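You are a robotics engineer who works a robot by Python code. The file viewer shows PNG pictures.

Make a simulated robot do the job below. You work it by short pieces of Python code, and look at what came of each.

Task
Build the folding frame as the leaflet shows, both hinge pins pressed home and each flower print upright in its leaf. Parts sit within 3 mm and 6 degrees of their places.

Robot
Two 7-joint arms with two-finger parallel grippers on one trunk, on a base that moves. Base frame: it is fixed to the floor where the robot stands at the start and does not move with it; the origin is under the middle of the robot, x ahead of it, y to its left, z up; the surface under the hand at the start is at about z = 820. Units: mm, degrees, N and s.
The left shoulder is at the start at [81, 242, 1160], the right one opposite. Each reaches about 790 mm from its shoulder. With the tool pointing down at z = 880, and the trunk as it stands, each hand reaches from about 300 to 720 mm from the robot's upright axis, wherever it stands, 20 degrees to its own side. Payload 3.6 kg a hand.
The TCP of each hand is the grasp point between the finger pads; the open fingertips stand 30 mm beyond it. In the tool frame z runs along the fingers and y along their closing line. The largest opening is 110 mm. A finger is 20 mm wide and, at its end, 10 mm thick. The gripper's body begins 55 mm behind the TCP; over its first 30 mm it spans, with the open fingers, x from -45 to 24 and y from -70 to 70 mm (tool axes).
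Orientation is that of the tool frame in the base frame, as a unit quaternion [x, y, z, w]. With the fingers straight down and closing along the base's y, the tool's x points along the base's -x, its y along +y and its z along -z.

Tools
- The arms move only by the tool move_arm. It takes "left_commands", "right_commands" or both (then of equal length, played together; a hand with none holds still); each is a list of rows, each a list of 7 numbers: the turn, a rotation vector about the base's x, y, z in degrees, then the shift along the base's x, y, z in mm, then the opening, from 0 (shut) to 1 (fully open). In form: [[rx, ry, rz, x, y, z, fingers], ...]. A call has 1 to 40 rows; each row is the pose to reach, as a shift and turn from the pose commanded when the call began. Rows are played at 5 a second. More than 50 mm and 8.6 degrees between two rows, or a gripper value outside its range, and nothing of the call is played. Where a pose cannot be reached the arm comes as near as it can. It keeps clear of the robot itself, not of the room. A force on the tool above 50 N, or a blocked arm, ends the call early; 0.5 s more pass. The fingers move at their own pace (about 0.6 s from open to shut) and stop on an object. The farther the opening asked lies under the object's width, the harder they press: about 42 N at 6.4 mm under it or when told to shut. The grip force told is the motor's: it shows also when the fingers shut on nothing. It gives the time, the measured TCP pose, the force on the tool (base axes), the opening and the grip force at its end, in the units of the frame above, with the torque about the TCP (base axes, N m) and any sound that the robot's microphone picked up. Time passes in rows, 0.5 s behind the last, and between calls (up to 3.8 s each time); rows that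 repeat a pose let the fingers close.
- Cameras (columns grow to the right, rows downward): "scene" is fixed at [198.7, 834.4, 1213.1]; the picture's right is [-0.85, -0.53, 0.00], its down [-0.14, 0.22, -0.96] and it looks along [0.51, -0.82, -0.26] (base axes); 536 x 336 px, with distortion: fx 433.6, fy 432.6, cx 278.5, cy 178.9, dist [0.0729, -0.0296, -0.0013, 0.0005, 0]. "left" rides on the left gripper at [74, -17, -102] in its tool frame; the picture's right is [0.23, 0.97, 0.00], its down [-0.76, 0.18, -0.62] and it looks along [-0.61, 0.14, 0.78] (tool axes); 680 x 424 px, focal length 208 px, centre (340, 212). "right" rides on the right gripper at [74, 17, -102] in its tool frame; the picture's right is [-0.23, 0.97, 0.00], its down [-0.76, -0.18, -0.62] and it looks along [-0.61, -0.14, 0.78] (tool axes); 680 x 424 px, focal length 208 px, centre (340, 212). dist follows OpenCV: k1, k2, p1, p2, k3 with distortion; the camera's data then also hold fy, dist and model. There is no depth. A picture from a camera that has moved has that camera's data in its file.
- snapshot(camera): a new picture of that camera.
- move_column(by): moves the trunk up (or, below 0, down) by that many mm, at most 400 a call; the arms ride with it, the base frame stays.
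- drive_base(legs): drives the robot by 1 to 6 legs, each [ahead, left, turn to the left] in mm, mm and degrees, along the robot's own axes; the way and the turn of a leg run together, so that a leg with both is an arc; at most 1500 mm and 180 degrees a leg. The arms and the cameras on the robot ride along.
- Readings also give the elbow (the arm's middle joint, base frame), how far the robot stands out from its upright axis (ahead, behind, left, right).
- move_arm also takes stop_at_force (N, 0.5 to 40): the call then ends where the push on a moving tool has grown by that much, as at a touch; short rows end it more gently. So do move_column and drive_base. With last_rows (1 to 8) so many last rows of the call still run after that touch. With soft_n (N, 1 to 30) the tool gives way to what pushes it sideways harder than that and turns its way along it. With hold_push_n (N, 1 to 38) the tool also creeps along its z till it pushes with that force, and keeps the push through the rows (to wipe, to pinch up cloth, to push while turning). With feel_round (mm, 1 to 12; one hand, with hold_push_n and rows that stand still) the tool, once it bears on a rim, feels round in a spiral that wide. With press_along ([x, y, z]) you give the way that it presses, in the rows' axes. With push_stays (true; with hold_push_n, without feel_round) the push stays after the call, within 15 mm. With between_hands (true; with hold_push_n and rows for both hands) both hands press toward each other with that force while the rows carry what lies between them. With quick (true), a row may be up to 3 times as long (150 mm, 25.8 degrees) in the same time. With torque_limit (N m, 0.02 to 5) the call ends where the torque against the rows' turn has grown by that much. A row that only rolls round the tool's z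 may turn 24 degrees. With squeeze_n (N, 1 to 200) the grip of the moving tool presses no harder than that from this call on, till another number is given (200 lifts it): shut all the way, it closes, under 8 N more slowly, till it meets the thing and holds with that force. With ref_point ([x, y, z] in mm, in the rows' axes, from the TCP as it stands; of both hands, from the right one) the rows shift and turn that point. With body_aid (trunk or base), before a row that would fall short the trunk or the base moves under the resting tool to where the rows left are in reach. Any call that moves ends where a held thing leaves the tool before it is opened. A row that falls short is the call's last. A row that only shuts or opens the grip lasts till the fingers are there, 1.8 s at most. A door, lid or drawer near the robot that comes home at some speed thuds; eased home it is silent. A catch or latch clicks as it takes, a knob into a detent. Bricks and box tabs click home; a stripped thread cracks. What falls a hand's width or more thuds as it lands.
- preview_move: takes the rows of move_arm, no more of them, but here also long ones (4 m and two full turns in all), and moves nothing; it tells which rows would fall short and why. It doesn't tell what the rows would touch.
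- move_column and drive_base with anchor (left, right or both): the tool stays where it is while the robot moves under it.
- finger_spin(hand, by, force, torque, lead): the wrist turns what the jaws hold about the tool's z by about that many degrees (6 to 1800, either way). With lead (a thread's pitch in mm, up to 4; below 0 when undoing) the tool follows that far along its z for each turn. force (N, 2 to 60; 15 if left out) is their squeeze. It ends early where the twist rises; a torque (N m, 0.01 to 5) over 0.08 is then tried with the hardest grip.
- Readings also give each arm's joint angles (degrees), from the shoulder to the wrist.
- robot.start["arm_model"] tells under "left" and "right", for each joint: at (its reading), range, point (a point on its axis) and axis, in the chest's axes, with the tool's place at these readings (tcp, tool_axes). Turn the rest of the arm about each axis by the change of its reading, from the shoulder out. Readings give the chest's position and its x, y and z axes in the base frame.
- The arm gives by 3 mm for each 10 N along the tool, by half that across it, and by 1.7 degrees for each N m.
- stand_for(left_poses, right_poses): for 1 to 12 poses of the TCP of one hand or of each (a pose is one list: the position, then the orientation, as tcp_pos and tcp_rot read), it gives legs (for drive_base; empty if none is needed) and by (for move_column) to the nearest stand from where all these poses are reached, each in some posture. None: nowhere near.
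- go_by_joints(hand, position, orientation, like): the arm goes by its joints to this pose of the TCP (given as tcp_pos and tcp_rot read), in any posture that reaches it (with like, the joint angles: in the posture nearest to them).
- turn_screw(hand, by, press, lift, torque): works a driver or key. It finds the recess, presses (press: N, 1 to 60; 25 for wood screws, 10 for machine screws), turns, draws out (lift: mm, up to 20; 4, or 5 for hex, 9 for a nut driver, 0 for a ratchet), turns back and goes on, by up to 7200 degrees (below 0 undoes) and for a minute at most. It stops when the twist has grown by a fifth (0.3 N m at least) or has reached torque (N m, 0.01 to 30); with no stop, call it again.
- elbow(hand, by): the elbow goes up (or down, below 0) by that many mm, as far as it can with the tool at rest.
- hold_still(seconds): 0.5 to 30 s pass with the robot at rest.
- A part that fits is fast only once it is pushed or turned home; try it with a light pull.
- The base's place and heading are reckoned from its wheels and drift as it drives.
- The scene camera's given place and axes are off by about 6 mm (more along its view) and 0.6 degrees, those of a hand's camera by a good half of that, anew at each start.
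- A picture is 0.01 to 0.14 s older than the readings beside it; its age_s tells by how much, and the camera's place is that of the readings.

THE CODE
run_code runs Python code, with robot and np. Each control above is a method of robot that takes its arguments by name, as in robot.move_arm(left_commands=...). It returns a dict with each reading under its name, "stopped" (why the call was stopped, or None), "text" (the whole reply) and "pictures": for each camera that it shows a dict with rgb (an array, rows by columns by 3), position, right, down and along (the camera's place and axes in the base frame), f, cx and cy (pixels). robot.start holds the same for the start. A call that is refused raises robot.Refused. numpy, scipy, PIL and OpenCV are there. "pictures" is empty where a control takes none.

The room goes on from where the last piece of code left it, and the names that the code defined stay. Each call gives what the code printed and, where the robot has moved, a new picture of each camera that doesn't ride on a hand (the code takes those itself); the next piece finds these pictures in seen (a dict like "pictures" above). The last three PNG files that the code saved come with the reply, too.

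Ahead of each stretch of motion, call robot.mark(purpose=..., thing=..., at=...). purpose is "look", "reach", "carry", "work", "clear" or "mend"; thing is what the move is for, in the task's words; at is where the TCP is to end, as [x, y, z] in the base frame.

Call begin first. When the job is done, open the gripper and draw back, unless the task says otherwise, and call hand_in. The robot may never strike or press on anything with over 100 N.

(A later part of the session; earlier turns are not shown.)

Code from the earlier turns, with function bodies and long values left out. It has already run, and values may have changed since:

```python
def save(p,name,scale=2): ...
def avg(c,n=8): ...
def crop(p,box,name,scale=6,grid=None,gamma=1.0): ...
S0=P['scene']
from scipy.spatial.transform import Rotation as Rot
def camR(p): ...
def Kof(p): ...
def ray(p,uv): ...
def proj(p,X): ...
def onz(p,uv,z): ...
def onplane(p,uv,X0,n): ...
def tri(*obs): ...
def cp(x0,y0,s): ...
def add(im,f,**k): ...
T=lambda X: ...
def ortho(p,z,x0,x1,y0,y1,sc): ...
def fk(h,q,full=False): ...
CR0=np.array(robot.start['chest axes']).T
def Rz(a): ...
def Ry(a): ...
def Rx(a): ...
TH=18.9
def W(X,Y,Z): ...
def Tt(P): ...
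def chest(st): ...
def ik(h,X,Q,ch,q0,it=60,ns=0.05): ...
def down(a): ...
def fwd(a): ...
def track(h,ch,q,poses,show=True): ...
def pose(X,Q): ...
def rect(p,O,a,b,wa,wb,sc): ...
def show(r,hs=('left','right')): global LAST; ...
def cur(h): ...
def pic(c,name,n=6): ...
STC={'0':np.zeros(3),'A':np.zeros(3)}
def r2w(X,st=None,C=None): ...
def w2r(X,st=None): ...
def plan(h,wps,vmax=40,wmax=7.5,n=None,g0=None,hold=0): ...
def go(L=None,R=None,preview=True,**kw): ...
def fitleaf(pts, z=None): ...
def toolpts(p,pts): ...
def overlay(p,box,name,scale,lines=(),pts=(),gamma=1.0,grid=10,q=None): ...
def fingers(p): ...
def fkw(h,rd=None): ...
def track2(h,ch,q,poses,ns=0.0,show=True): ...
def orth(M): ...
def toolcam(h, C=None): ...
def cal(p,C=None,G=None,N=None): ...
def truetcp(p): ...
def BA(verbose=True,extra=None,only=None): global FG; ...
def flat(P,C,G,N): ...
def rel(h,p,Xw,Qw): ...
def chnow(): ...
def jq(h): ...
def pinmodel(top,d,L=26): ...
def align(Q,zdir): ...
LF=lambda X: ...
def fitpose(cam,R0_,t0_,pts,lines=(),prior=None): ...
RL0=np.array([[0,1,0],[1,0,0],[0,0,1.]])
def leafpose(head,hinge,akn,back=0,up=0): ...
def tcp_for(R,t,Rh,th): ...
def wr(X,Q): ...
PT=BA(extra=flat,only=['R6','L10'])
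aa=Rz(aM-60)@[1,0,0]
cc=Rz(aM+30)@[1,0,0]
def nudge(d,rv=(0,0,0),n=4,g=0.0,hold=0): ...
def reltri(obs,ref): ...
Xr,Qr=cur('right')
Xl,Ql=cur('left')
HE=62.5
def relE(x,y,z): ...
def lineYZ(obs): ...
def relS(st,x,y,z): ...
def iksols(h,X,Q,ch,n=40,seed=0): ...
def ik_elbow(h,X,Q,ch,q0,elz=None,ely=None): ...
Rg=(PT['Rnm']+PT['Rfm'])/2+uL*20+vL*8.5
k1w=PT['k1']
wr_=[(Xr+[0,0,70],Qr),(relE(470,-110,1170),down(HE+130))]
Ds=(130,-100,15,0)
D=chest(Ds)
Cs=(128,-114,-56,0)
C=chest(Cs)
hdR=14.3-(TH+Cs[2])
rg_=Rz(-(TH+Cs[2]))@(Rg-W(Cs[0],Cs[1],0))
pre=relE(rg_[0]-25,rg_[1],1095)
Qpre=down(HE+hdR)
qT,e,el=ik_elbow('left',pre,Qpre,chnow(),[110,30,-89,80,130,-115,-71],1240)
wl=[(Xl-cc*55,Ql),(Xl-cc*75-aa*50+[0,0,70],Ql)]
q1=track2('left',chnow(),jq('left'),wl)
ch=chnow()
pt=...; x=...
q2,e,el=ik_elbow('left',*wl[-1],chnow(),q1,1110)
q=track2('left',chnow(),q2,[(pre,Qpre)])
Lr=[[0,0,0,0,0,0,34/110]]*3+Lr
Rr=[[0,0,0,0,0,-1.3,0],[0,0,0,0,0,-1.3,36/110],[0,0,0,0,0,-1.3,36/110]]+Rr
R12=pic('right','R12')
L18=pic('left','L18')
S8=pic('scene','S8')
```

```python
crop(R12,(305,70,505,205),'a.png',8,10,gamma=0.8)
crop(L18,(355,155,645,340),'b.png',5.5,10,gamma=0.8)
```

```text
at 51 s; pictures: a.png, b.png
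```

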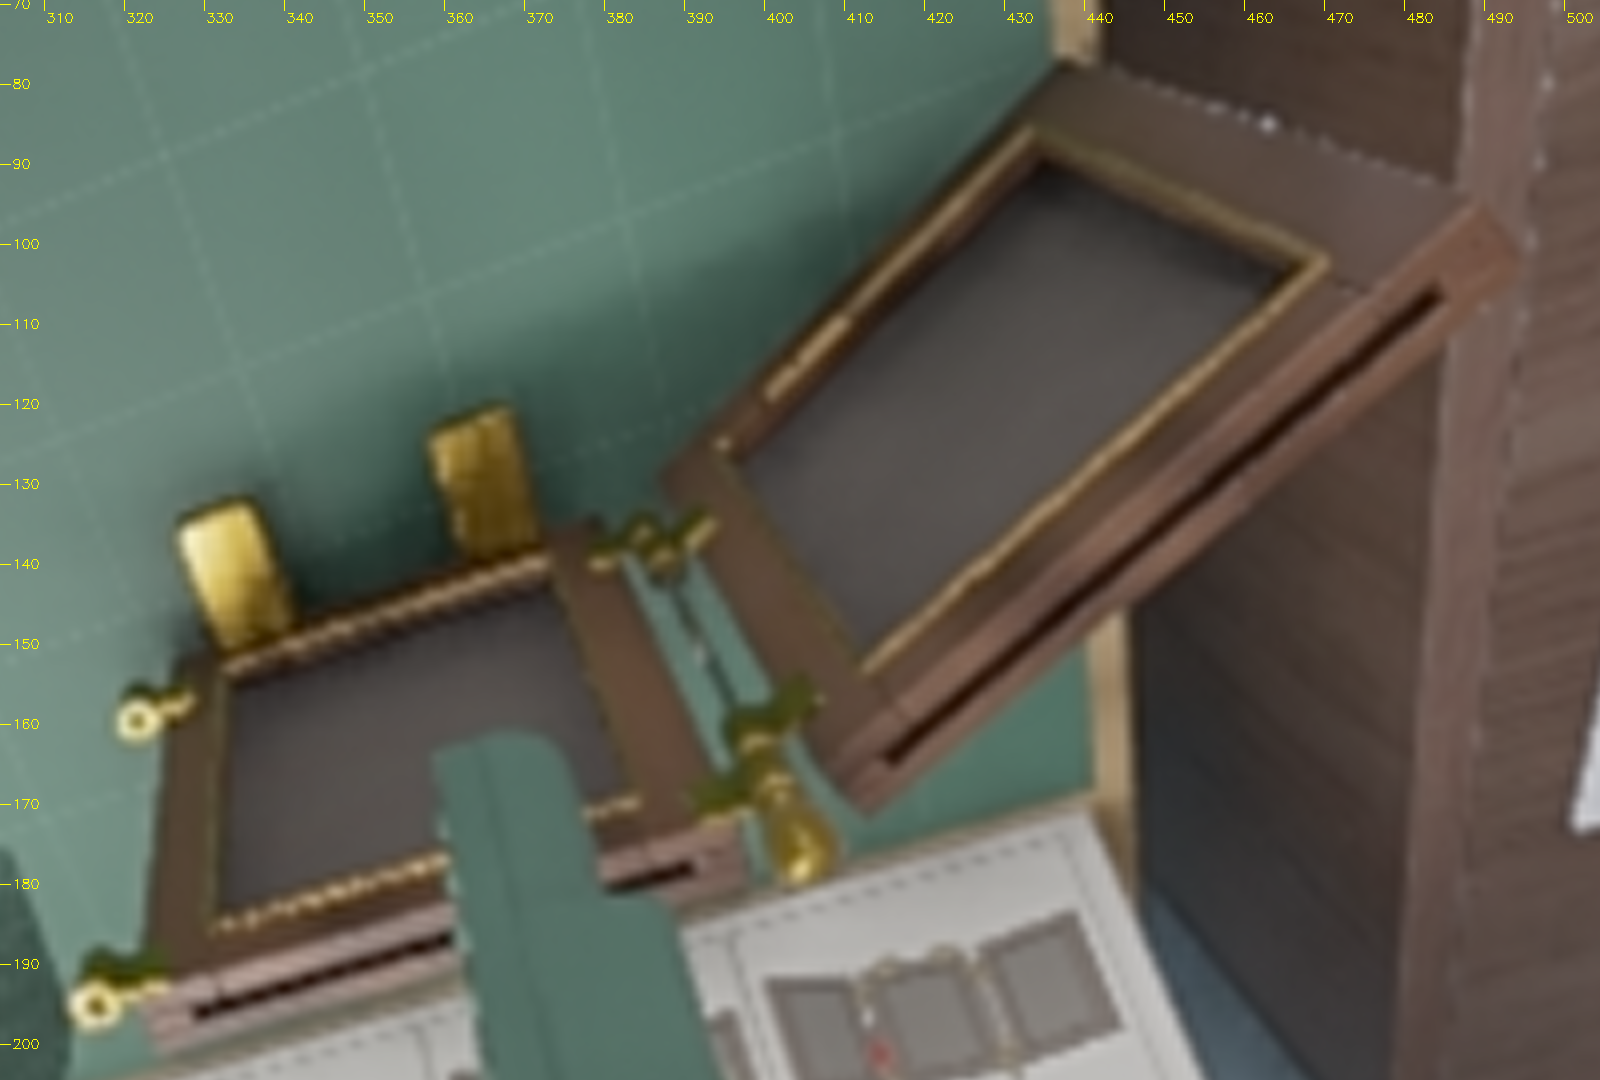

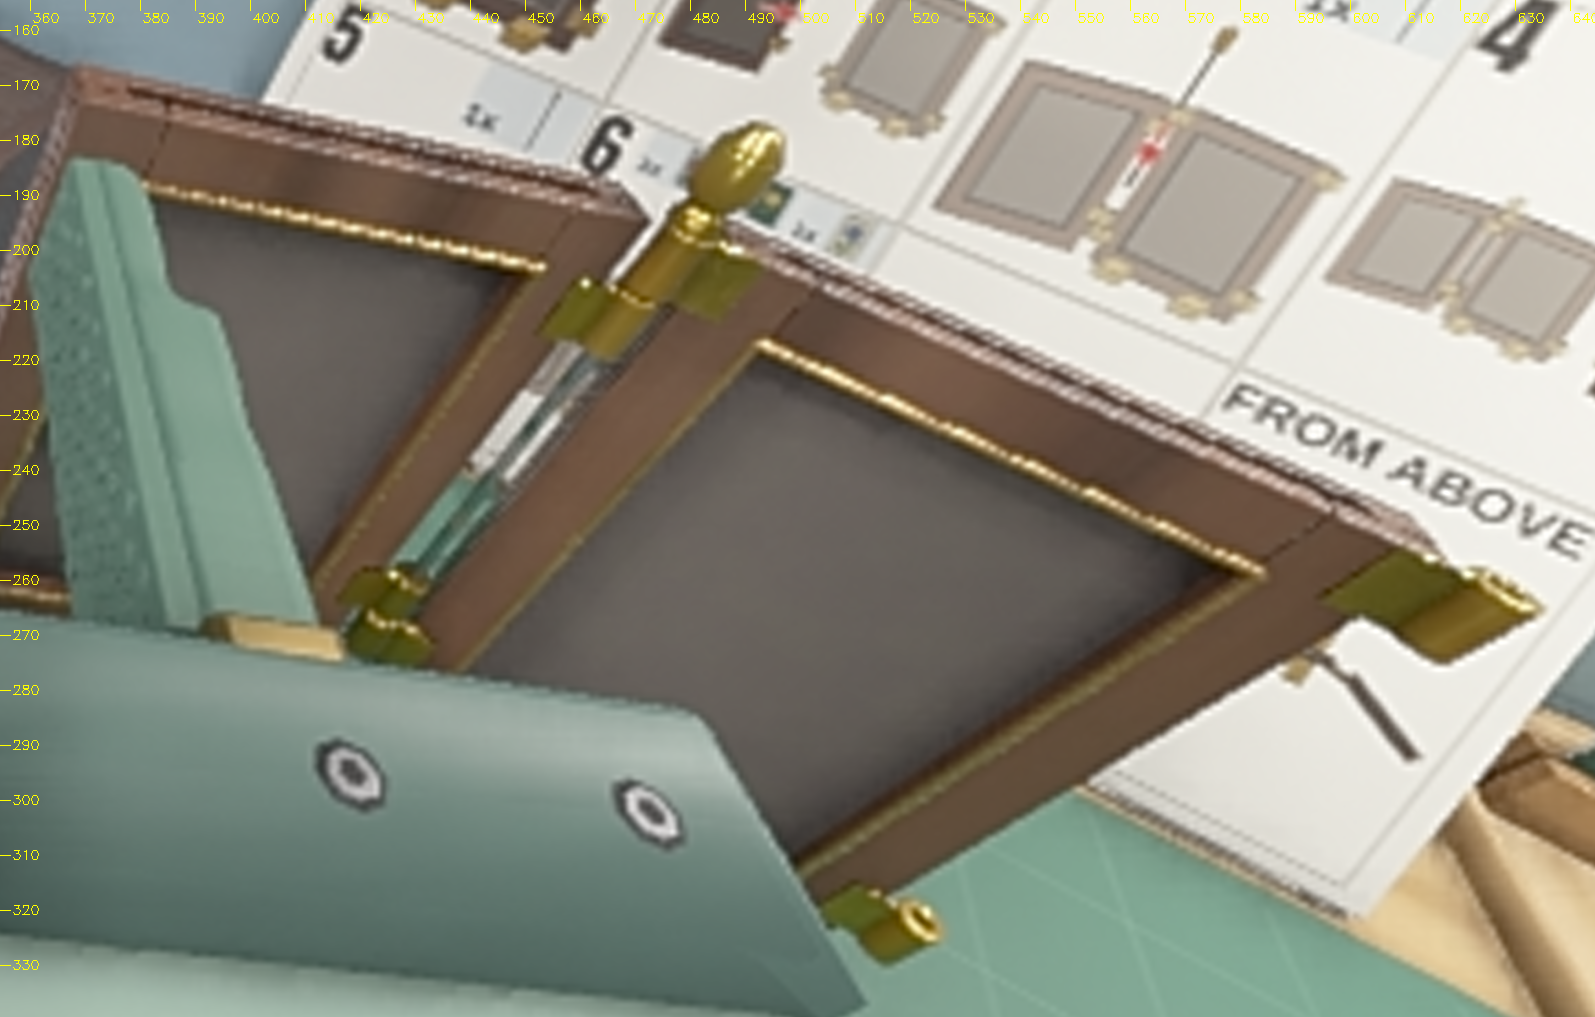

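```python
f=cp(305,70,8);c_=cal(R12)
def ang(a,b): d=b-a;return np.degrees(np.arctan2(d[1],d[0]))
m0,m1,w0,w1=[onz(c_,f(*uv),990.2) for uv in [(195,1015),(694,868),(886,763),(1440,293)]]
print('middle',ang(m0,m1)-90,np.linalg.norm(m1-m0),'wing',ang(w0,w1)-90,np.linalg.norm(w1-w0),'kTR',onz(c_,f(96,1006),990.2),PT['kTR'])
robot.mark(purpose='reach',thing='right leaf',at=list(Rg))
r=robot.go_by_joints(hand='left',position=[float(x) for x in pre],orientation=[float(x) for x in Rot.from_matrix(Qpre).as_quat()],like=[float(x) for x in qT]);show(r,['left']);print(Tt(r['left_elbow']),r['stands out'])
```

```text
middle 18.15970425173512 103.6183713734229 wing 48.2785019442631 104.58513516957234 kTR [590.4  259.23 990.2 ] [593.71 258.99 990.36]
t 54.8 stopped None base [158.2, -66.9, 62.5]
left [248.6, 548.8, 1096.1] [0.547, 0.837, -0.001, -0.001] F [-0.2, 0.5, 0.1] T [0.01, -0.02, 0.0] w 42.4 g 0.0 q [114.4, 29.8, -91.7, 70.7, 143.3, -123.5, -44.2]
[ 128.54  400.14 1231.6 ] [647.0, 313.0, 438.0, 422.0]
at 55 s; pictures: scene
```

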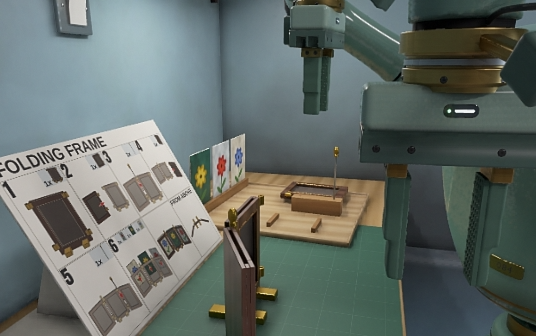

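```python
r=robot.drive_base(legs=[[0,0,-98.5]]);show(r);print(r['stands out'],Tt(r['right_elbow']),Tt(r['left_elbow']))
STAND='C';STC['C']=np.zeros(3)
L19=pic('left','L19');R13=pic('right','R13')
save(L19,'a.png');save(R13,'b.png')
```

```text
t 59.2 stopped None base [159.1, -70.8, -37.9]
left [746.3, -266.5, 1094.7] [0.993, 0.116, 0.001, -0.001] F [-0.1, 0.2, -0.4] T [0.0, 0.0, -0.04] w 42.4 g 0.1 q [114.3, 29.9, -91.7, 70.8, 143.1, -123.5, -44.2]
right [461.7, -443.2, 1171.5] [0.693, 0.721, -0.003, 0.002] F [0.0, -0.3, 0.6] T [-0.03, 0.0, 0.0] w 36.3 g 0.0 q [133.1, 26.6, -98.7, 92.2, -100.2, 118.2, -105.2]
[646.0, 289.0, 438.0, 423.0] [   7.17 -577.67 1318.2 ] [ 632.46 -208.82 1234.7 ]
at 59 s; pictures: scene, a.png, b.png
```

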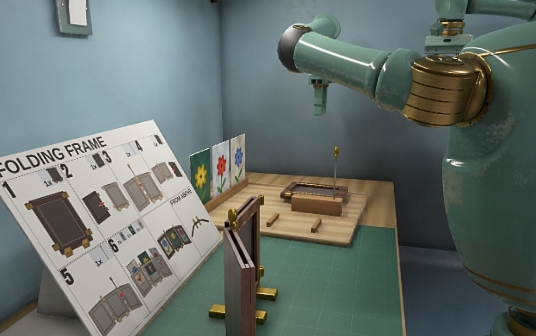

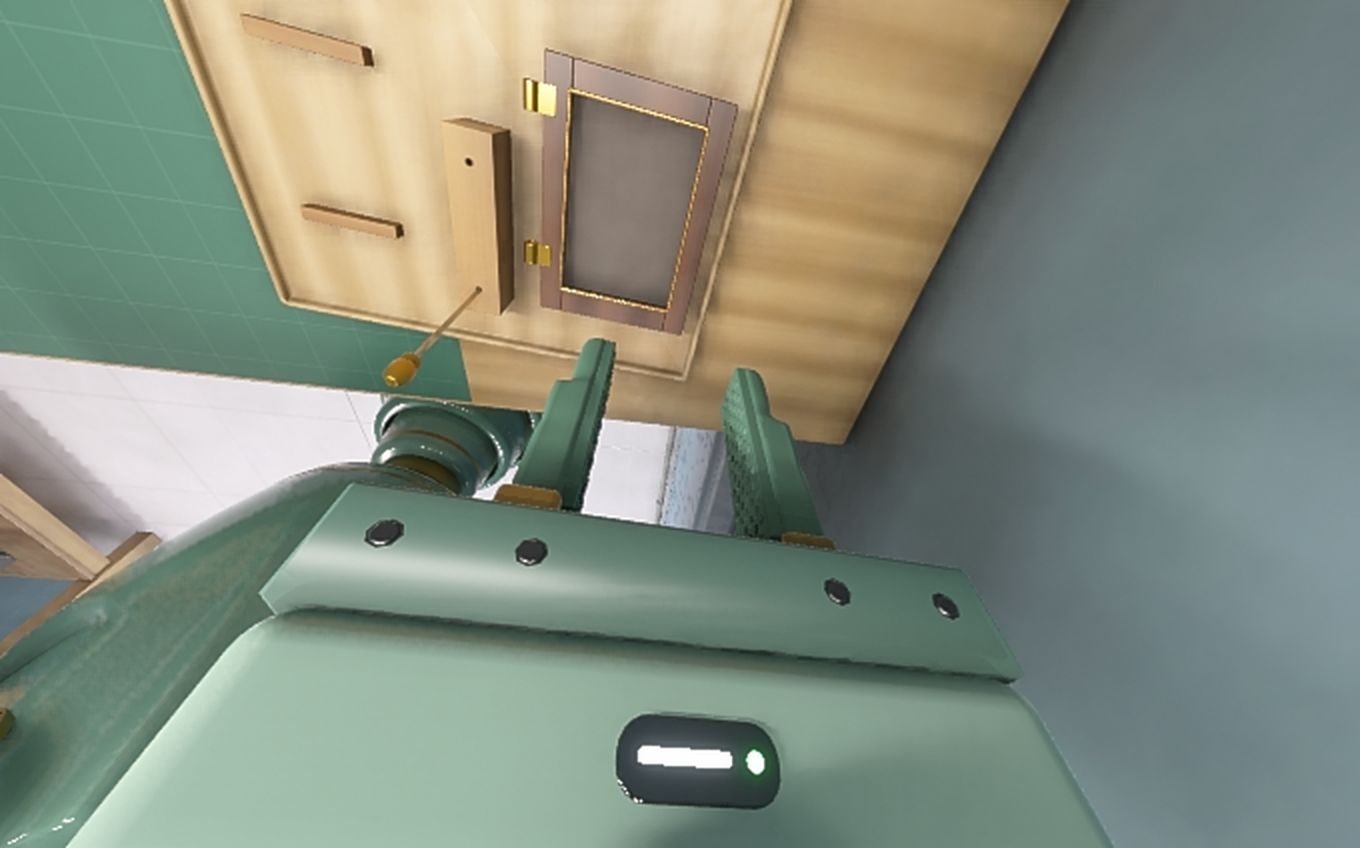

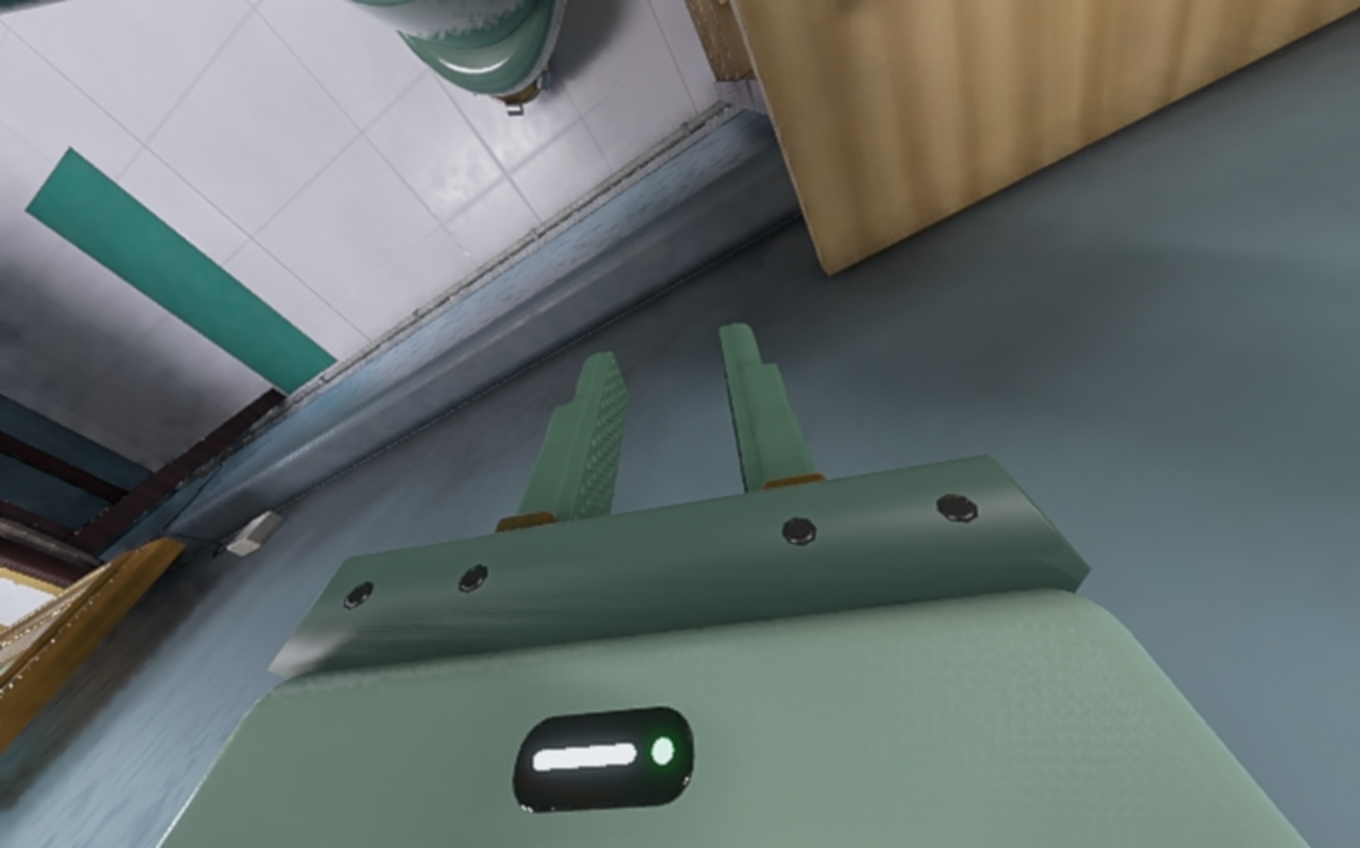

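```python
crop(L19,(185,15,385,200),'a.png',8,10)
```

```text
at 59 s; pictures: a.png
```

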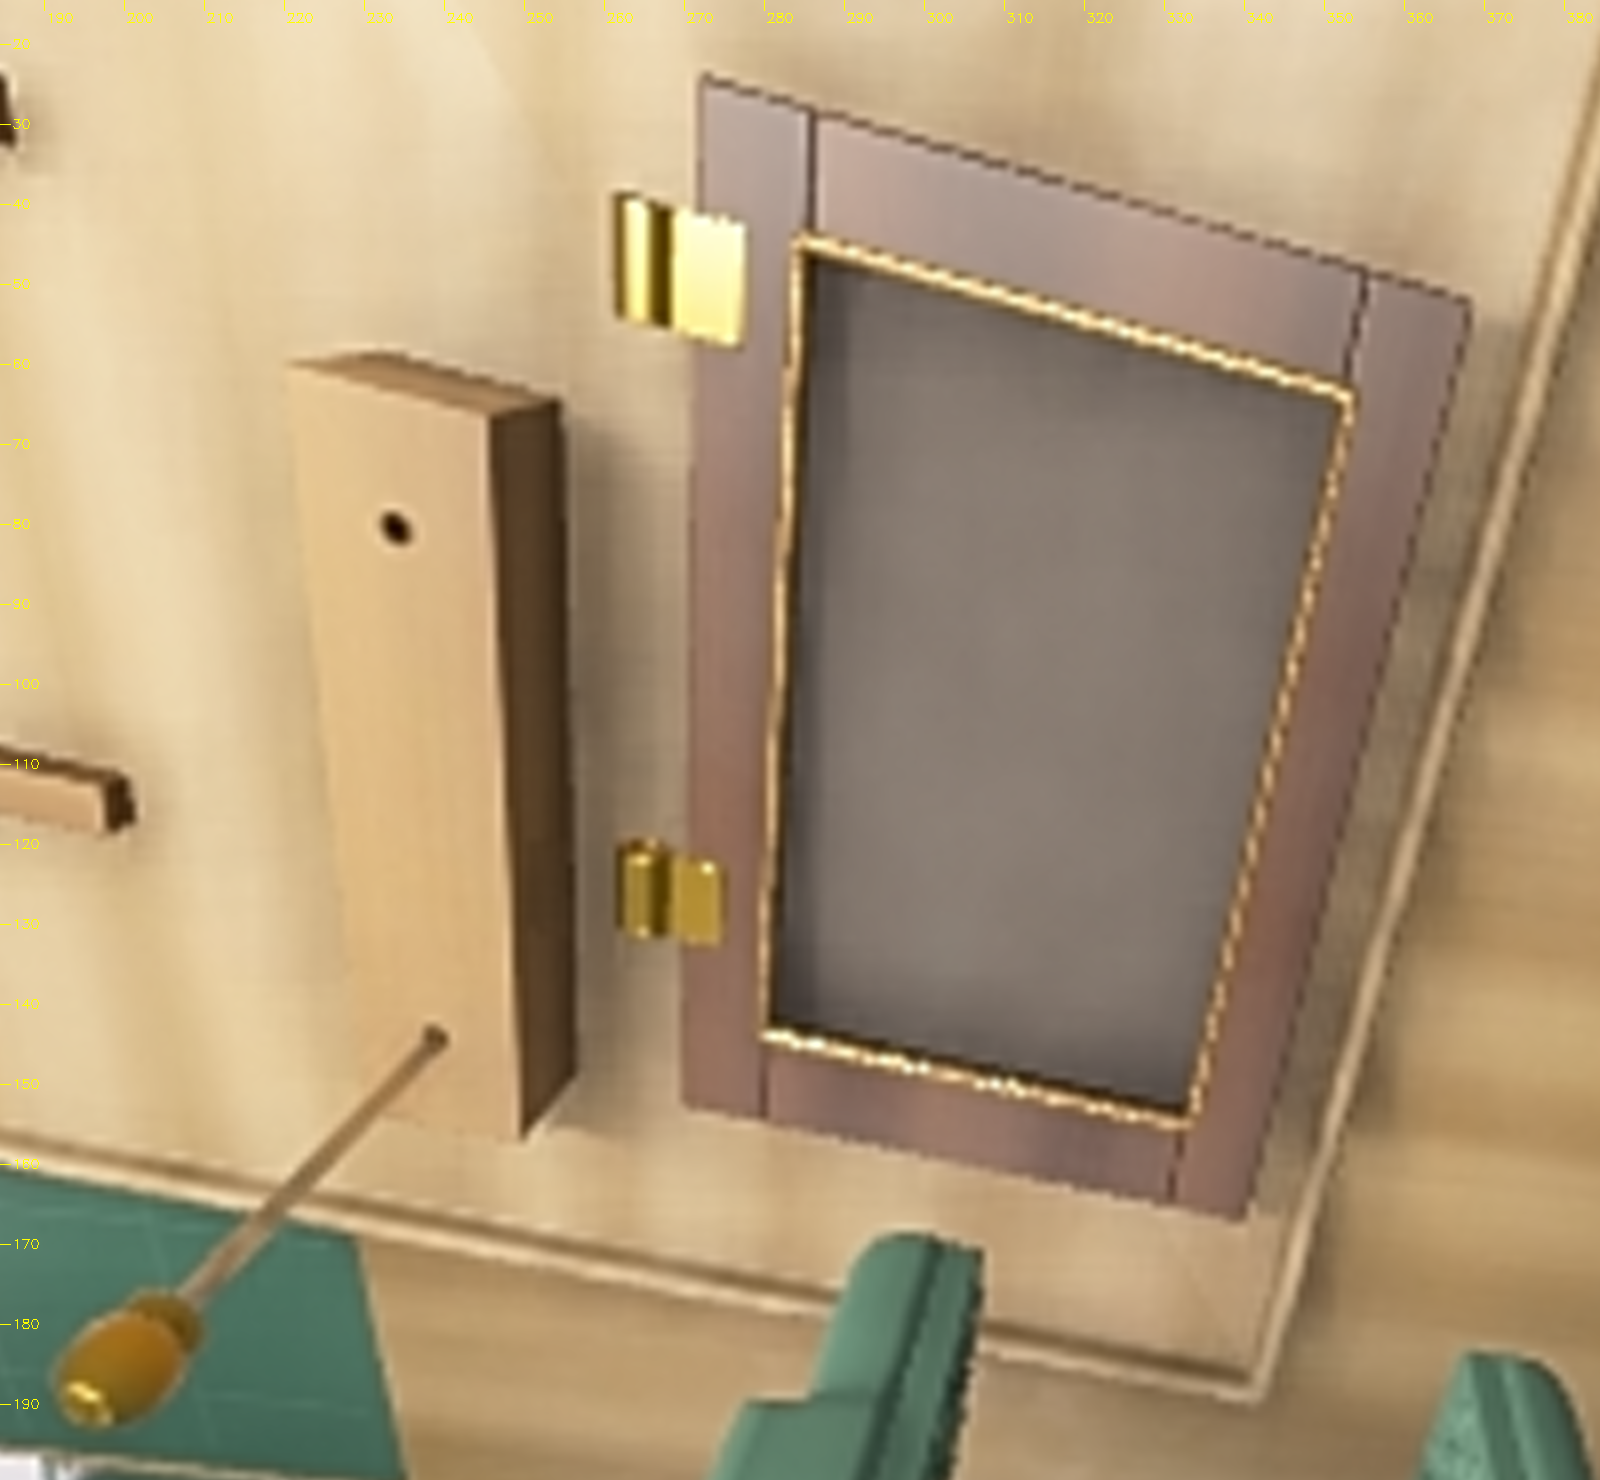

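```python
add('L19',cp(185,15,8),Rfp=(703,76),Rfm=(1473,302),Rnm=(1244,1222),Rnp=(682,1105),Rwfp=(799,239),Rwfm=(1350,398),Rwnm=(1190,1124),Rwnp=(766,1033),Bfp=(284,365),Bnm=(522,1141),p2b=(395,527),p1b=(434,1039),p1t=(86,1401),k1=(121,1367))
PT=BA(extra=flat,only=['L19'])
dU=(PT['Rfp']-PT['Rnp']+PT['Rfm']-PT['Rnm'])[:2]; aR=np.degrees(np.arctan2(dU[1],dU[0]));print(aR)
uR=Rz(aR)@[1,0,0];vR=Rz(aR)@[0,1,0]
Gw=(PT['Rnm']+PT['Rfm'])/2+uR*26+vR*9;Gw[2]=PT['Rnm'][2]+22
Xh,Qh=rel('left',L19,Gw+[0,0,62],down(aR));print(Xh)
track2('left',chnow(),jq('left'),[(Xh,Qh),(Xh-[0,0,62],Qh)])
r=go(L=plan('left',[(Xh+[-4,0,60],Qh,None),(Xh,Qh,36)],vmax=25))
L20=pic('left','L20');crop(L20,(170,50,400,270),'a.png',7,10)
```

```text
{'scene': array([ 2.19,  2.68, -3.96,  0.13, -0.07,  0.21]), 'left': array([ 3.65, -5.12, -3.79,  0.09, -0.02,  0.13]), 'right': array([ 2.23, -1.04,  1.19,  0.28, -0.36, -0.29])} {'0': array([0., 0., 0.]), 'A': array([ 0.44, -0.96,  0.11]), 'E': array([ 0.2 , -5.96, -0.39]), 'C': array([-1.4 ,  1.34,  0.47])} [ 9.45  0.92 29.54] {'L19': array([-0.01, -0.17,  0.22, -0.04, -0.  ,  0.  ])}
Bfp [740.8 -97.9 866.8] L0(0.0,0.1) R0(0.4,-0.4) S0(0.2,0.0) L1(0.0,0.0) R1(0.0,-0.2) L2(-0.0,0.5) R2(0.2,0.5) R5(0.2,-0.3) L19(0.2,-0.4)
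Bnm [ 624.1 -160.4  867. ] L0(0.2,-0.3) R0(-0.1,0.1) S0(-0.5,-0.4) L1(-0.2,-0.0) R1(0.2,0.2) R2(0.2,-0.0) R5(0.1,-0.5) L19(0.1,0.1)
Rfm [ 834.5 -264.9  854.6] L0(-0.1,0.2) R0(0.0,-0.2) S0(-0.4,-0.0) R1(-0.1,0.4) L2(-0.1,-0.1) R2(-0.4,0.3) R5(0.2,0.2) L19(-0.2,0.2)
Rfp [ 803.8 -145.1  854.4] L0(-0.2,0.2) R0(0.2,0.3) S0(0.4,-0.4) L1(0.2,-0.1) R1(0.0,0.1) L2(0.0,-0.2) R2(0.1,0.4) R5(0.1,-0.1) L19(-0.3,0.4)
Rnm [ 671.4 -305.8  854.7] L0(-0.0,-0.6) R0(-0.4,0.5) S0(0.2,-0.2) L1(0.1,0.2) R1(-0.2,0.1) R2(0.1,0.3) L6(-0.4,0.5) L19(-0.4,-0.2)
Rnp [ 641.1 -187.1  854.5] L0(-0.4,0.9) R0(-0.3,0.3) L1(-1.0,-0.1) R1(0.0,0.2) L2(-0.9,0.1) R2(1.2,-1.9) L19(0.4,-0.1)
Rwfm [ 814.7 -253.4  855.3] R1(0.2,-0.3) L2(-0.0,-0.4) R2(-0.1,-0.1) R5(-0.6,-0.5) L19(0.1,-0.2)
Rwfp [ 792.4 -164.9  855.6] L1(0.2,-0.0) R1(-0.2,-0.5) L2(0.0,-0.2) R2(0.3,-0.2) R5(-0.2,-0.1) L19(0.2,0.0)
Rwnm [ 687.7 -285.2  856.4] R1(-0.1,0.0) R2(-0.1,-0.2) L6(0.1,-0.1) L19(0.0,-0.2)
Rwnp [ 664.7 -197.7  855. ] L1(-0.4,-0.5) R1(0.1,-0.5) L2(0.4,0.1) R2(-0.1,-0.0) R5(0.6,0.4) L19(-0.1,-0.2)
k1 [ 640.2 -143.2  994.5] R1(-0.3,0.1) S0(-0.2,0.2) R2(0.2,0.2) L6(0.0,0.3) L19(-0.3,0.2)
p1b [ 638.8 -139.8  867.2] L0(-0.4,-0.3) R0(0.0,0.3) S0(0.2,0.1) L1(0.2,-0.1) R1(0.4,0.4) L2(0.2,0.1) R2(-0.0,-0.1) R5(0.2,-0.2) L19(0.1,-0.3)
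p1t [ 639.9 -143.4 1003.1] L0(0.8,0.2) S0(0.1,0.4) R2(-0.2,-0.0) L6(0.1,-0.5) L19(0.1,0.3)
p2b [ 725.9 -117.8  867.3] L0(-0.1,-0.2) R0(0.1,-0.0) S0(0.1,-0.0) L1(0.4,-0.1) R1(0.2,0.2) L2(-0.1,0.1) R2(0.1,0.1) R5(-0.3,0.1) L19(0.2,-0.1)
14.271473168319364
[ 774.28 -273.59  937.78]
left [ 644. -510.  938.] q [  95.   29.  -89.   66.  121. -106.  -58.] err 0.0 0.0 worst 0.0 elbow [ 636. -221. 1142.]
left [ 644. -510.  876.] q [ 89.  28. -89.  63. 114. -99. -62.] err 0.0 0.0 worst 0.0 elbow [ 629. -224. 1109.]
t 61.7 stopped None base [159.1, -70.8, -37.9]
left [777.7, -272.5, 938.7] [0.993, 0.12, -0.002, 0.001] F [-0.3, -0.5, 0.2] T [-0.01, -0.02, 0.02] w 36.4 g 0.1 q [95.0, 28.9, -87.8, 65.9, 120.4, -106.8, -57.5]
  | left joints allow a turn about the tool's z of: [120.0, -250.0]
at 62 s; pictures: scene, a.png
```

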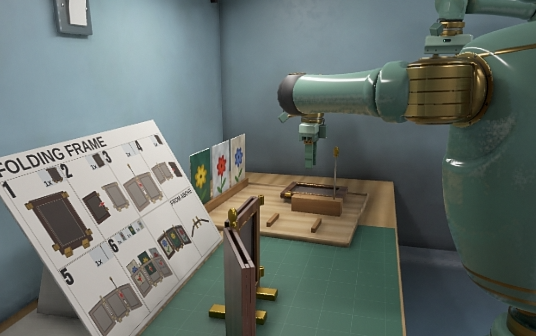

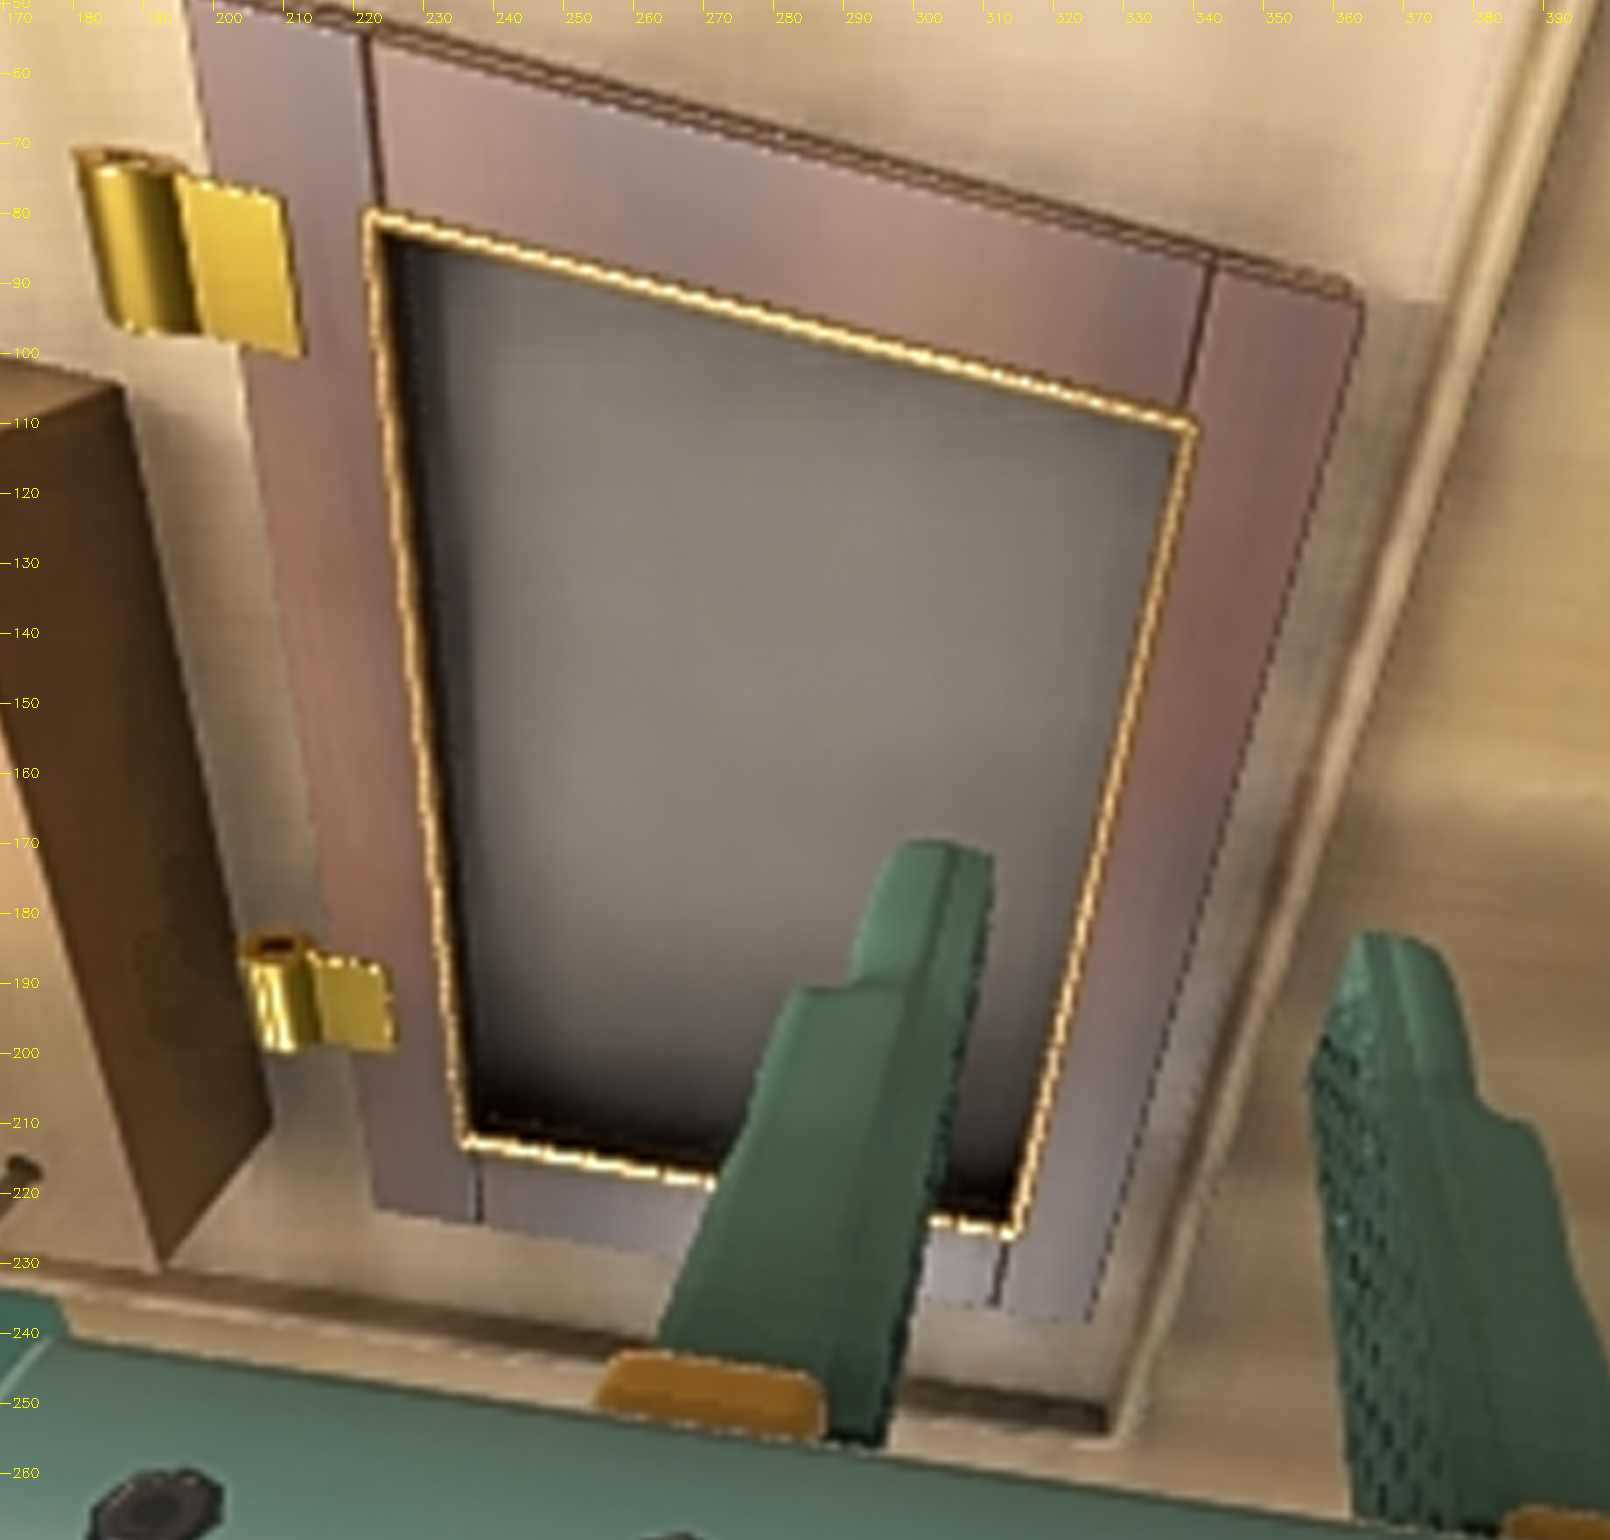

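```python
f=cp(170,50,7)
pts=[((16.3,151.9,-.7),f(371,216)),((107.7,151.9,-.7),f(1193,428)),((107.7,20.1,-.7),f(1012,1236)),((16.3,20.1,-.7),f(465,1142)),((124,168,0),f(1366,306)),((124,0,0),f(1089,1321)),((0,0,0),f(377,1207))]
Rh,th=fitpose(toolcam('left'),RL0,np.array([-110,-115,84.]),pts)
print(Rh@[115,110,0]+th, [onplane(toolcam('left'),f(*uv),th+Rh@[0,0,-.8],Rh[:,2])-th for uv in [(126,158),(276,944)]])
Xt,Qt=truetcp(L20)
Rw=Qt@Rh;tw=Xt+Qt@th;print(Rw,tw)
X0,Q0=cur('left')
# wanted: stile centre at tool (0,0,22)
d_=Q0@(Rh@[115,110,0]+th-np.array([0,0,22.]))
yaw=np.degrees(np.arctan2((Q0@Rh)[1,1],(Q0@Rh)[0,1]));Qg=down(yaw)
print(d_,yaw,np.degrees(Rot.from_matrix(Qg@Q0.T).as_rotvec()))
rows=plan('left',[(X0+d_+[0,0,25],Qg,33),(X0+d_,Qg,32)],vmax=18)
r=go(L=rows)
L21=pic('left','L21');crop(L21,(130,60,400,270),'a.png',6,10)
```

```text
dx [-0.89  1.11  0.41  0.09  0.06  0.09] sd [0.2  0.19 0.44 0.32 0.23 0.09] res [-0.1  0.  -0.1 -0.3  0.8 -0.4 -0.1 -0.5 -0.1  0.5  0.   0.5 -0.3  0.2]
[-1.06  1.27 84.47] [array([151.53,  -8.03,  -0.97]), array([52.43, -7.78, -0.87])]
[[ 0.25  0.97 -0.  ]
 [-0.97  0.25  0.  ]
 [-0.   -0.   -1.  ]] [ 640.74 -186.36  854.89]
[ -0.96  -1.64 -62.46] 13.693777340141523 [ 0.14 -0.21 -0.09]
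t 63.4 stopped None base [159.1, -70.8, -37.9]
left [774.8, -273.7, 875.6] [0.993, 0.121, 0.0, -0.003] F [0.4, 0.2, 0.0] T [0.01, -0.03, -0.05] w 31.7 g 0.0 q [89.2, 26.9, -89.4, 62.2, 113.9, -99.0, -62.3]
  | left joints allow a turn about the tool's z of: [110.0, -250.0]
at 63 s; pictures: scene, a.png
```

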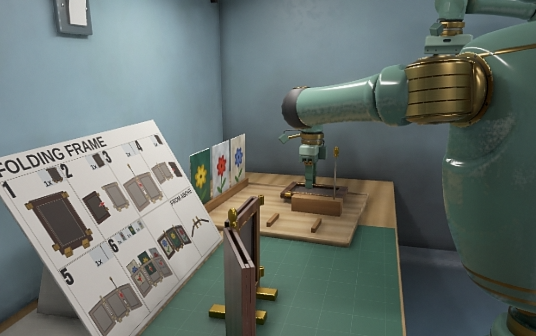

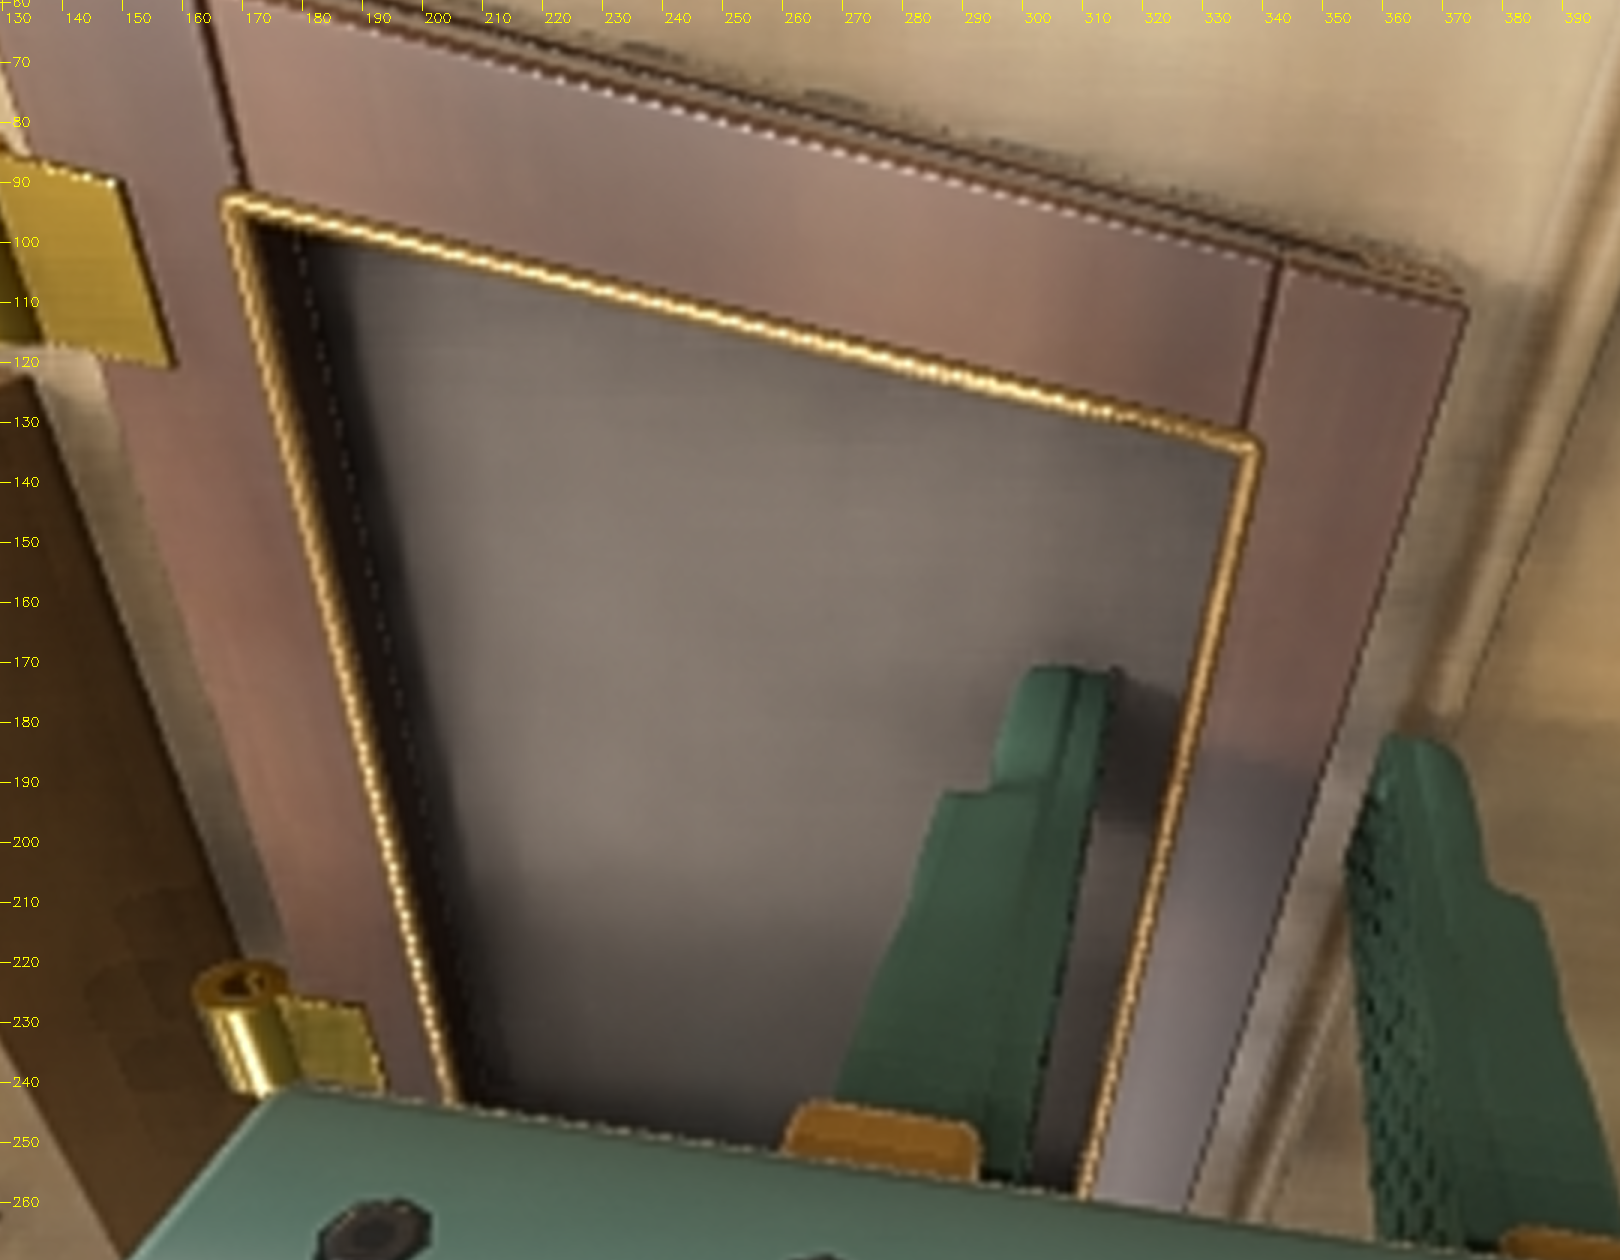

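```python
X0,Q0=cur('left')
robot.mark(purpose='reach',thing='right leaf',at=list(X0))
r=go(L=[[0,0,0,0,0,0,0.0]]*3,preview=False)
L22=pic('left','L22');crop(L22,(100,35,400,270),'a.png',5,10)
for nm,uv in [('A',(463,250)),('A',(472,170)),('C',(443,200)),('C',(458,255)),('E',(444,170)),('E',(460,250))]:
    o,d=ray(cal(S0),uv);b=np.array([159,-69.]);t=np.dot(b-o[:2],d[:2])/np.dot(d[:2],d[:2]);P_=o+d*t
    print(nm,np.linalg.norm(P_[:2]-b).round(0),P_[2].round(0),np.degrees(np.arctan2(P_[1]-b[1],P_[0]-b[0])).round(0))
HRw=PT['kTR']
XR,QR=tcp_for(*leafpose(18.5-30,HRw,-7.8,0,0),RL0,np.array([-110,-115,21.]))
XRa,QRa=tcp_for(*leafpose(18.5-30,HRw,-7.8,-70,60),RL0,np.array([-110,-115,21.]))
print(Tt(XR))
BC=np.array([159.1,-70.8,0]);HC=-37.9
def relC(x,y,z): return BC+Rz(HC)@np.array([x,y,0.])+[0,0,z]
wl=[(X0+[0,0,160],Q0),(relC(590,170,1120),Rz(HC+20)@Ry(-40)@down(0)),(relC(560,90,1160),fwd(HC-30))]
qa=track2('left',chnow(),jq('left'),wl)
for Ds in [(125,-116,15,0),(110,-80,12,0),(90,-100,18,0),(125,-60,5,0)]:
    D=chest(Ds);print(Ds)
    q=track2('left',D,qa,[(XRa+[0,0,150],QRa),(XRa,QRa),(XR,QR)])
    x,R,ax,pt=fk('left',q,True);print('   rel elbow',(CR0@pt[3]+[62,0,1163]).round(0),'wrist',(CR0@pt[5]+[62,0,1163]).round(0))
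    q=track2('right',D,jq('right'),[(k1w+[0,0,85],down(150)),(k1w+[0,0,20],down(150)),(HRw+[0,0,205],down(170))])
```

```text
t 64.4 stopped None base [159.1, -70.8, -37.9]
left [775.1, -274.0, 875.1] [0.993, 0.121, 0.002, 0.001] F [0.1, -0.3, 0.1] T [0.0, 0.0, -0.02] w 17.4 g 42.1 q [89.0, 27.2, -89.2, 62.7, 113.3, -98.3, -62.4]
  | left joints allow a turn about the tool's z of: [110.0, -250.0]
A 155.0 841.0 8.0
A 156.0 1007.0 8.0
C 201.0 944.0 11.0
C 162.0 829.0 8.0
E 205.0 1005.0 11.0
E 160.0 841.0 8.0
[565.88 -43.01 932.33]
left [ 644. -510. 1036.] q [ 106.   28.  -89.   65.  133. -118.  -52.] err 0.0 0.0 worst 0.0 elbow [ 633. -223. 1195.]
left [ 593. -519. 1120.] q [ 113.   32.  -88.  101.  101. -116.  -56.] err 0.0 0.0 worst 0.0 elbow [ 642. -199. 1227.]
left [ 510. -538. 1160.] q [ 91.  48. -81. 126.  17. -55. -83.] err 0.0 0.0 worst 0.0 elbow [ 677. -122. 1134.]
(125, -116, 15, 0)
left [ 530. -103. 1142.] q [ 86.  16. -84. 138.  22. -90. -75.] err 0.0 0.0 worst 0.0 elbow [ 414.  273. 1089.]
left [ 530. -103.  992.] q [  72.   20. -103.  128.  -13.  -78.  -68.] err 0.0 0.0 worst 0.0 elbow [ 376.  282. 1010.]
left [566. -43. 932.] q [  72.   29. -108.  119.  -31.  -64.  -56.] err 0.0 0.0 worst 0.0 elbow [ 348.  325. 1018.]
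   rel elbow [ 330.  368. 1018.] wrist [312.  92. 932.]
right [ 559. -343. 1080.] q [ 139.   76. -109.  128. -114.  123. -106.] err 0.0 0.0 worst 0.0 elbow [ 425. -593. 1216.]
right [ 559. -343. 1015.] q [ 130.   78. -113.  132. -117.  111. -100.] err 0.0 0.0 worst 0.0 elbow [ 423. -597. 1195.]
right [ 645.   53. 1195.] q [ 132.   -9. -107.   40.  -98.  126. -132.] err 0.0 0.0 worst 0.0 elbow [ 498. -186. 1314.]
(110, -80, 12, 0)
left [ 530. -103. 1142.] q [ 85.  12. -84. 134.  23. -93. -74.] err 0.0 0.0 worst 0.0 elbow [ 427.  270. 1086.]
left [ 530. -103.  992.] q [  73.   15. -103.  124.   -9.  -83.  -65.] err 0.0 0.0 worst 0.0 elbow [ 394.  280. 1013.]
left [566. -43. 932.] q [  73.   24. -109.  116.  -25.  -70.  -54.] err 0.0 0.0 worst 0.0 elbow [ 372.  328. 1019.]
   rel elbow [ 341.  344. 1019.] wrist [314.  70. 932.]
right [ 559. -343. 1080.] q [ 139.   75. -112.  122. -115.  122. -115.] err 0.0 0.0 worst 0.0 elbow [ 387. -570. 1218.]
right [ 559. -343. 1015.] q [ 131.   78. -115.  126. -117.  110. -108.] err 0.0 0.0 worst 0.0 elbow [ 386. -574. 1197.]
right [ 645.   53. 1195.] q [ 132.   -8. -107.   40.  -98.  126. -136.] err 0.0 0.0 worst 0.0 elbow [ 482. -175. 1314.]
(90, -100, 18, 0)
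left [ 530. -103. 1142.] q [ 88.  11. -85. 127.  19. -79. -78.] err 0.0 0.0 worst 0.0 elbow [ 373.  279. 1098.]
left [ 530. -103.  992.] q [  72.   13. -100.  118.  -13.  -69.  -70.] err 0.0 0.0 worst 0.0 elbow [ 338.  280. 1012.]
left [566. -43. 932.] q [  71.   21. -103.  109.  -31.  -55.  -59.] err 0.0 0.0 worst 0.0 elbow [ 313.  318. 1009.]
   rel elbow [ 342.  328. 1009.] wrist [344.  49. 932.]
right [ 559. -343. 1080.] q [ 142.   80. -114.  123. -120.  127. -116.] err 0.0 0.0 worst 0.0 elbow [ 398. -573. 1204.]
right [ 559. -343. 1015.] q [ 134.   83. -117.  126. -120.  114. -108.] err 0.0 0.0 worst 0.0 elbow [ 393. -578. 1184.]
right [ 645.   53. 1195.] q [ 131.   -4. -110.   39.  -98.  126. -137.] err 0.0 0.0 worst 0.0 elbow [ 482. -175. 1312.]
(125, -60, 5, 0)
left [ 530. -103. 1142.] q [  82.   12.  -82.  139.   26. -108.  -71.] err 0.0 0.0 worst 0.0 elbow [ 478.  250. 1070.]
left [ 530. -103.  992.] q [  72.   16. -106.  128.   -5.  -97.  -60.] err 0.0 0.0 worst 0.0 elbow [ 448.  270. 1011.]
left [566. -43. 932.] q [  75.   27. -114.  122.  -20.  -84.  -50.] err 0.0 0.0 worst 0.0 elbow [ 431.  326. 1025.]
   rel elbow [ 339.  358. 1025.] wrist [286.  89. 932.]
right [ 559. -343. 1080.] q [ 135.   68. -110.  119. -112.  117. -115.] err 0.0 0.0 worst 0.0 elbow [ 373. -561. 1235.]
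right [ 559. -343. 1015.] q [ 127.   70. -112.  123. -114.  106. -109.] err 0.0 0.0 worst 0.0 elbow [ 375. -565. 1211.]
right [ 645.   53. 1195.] q [ 132.  -15. -106.   36.  -97.  127. -141.] err 0.0 0.0 worst 0.0 elbow [ 469. -164. 1310.]
at 64 s; pictures: scene, a.png
```

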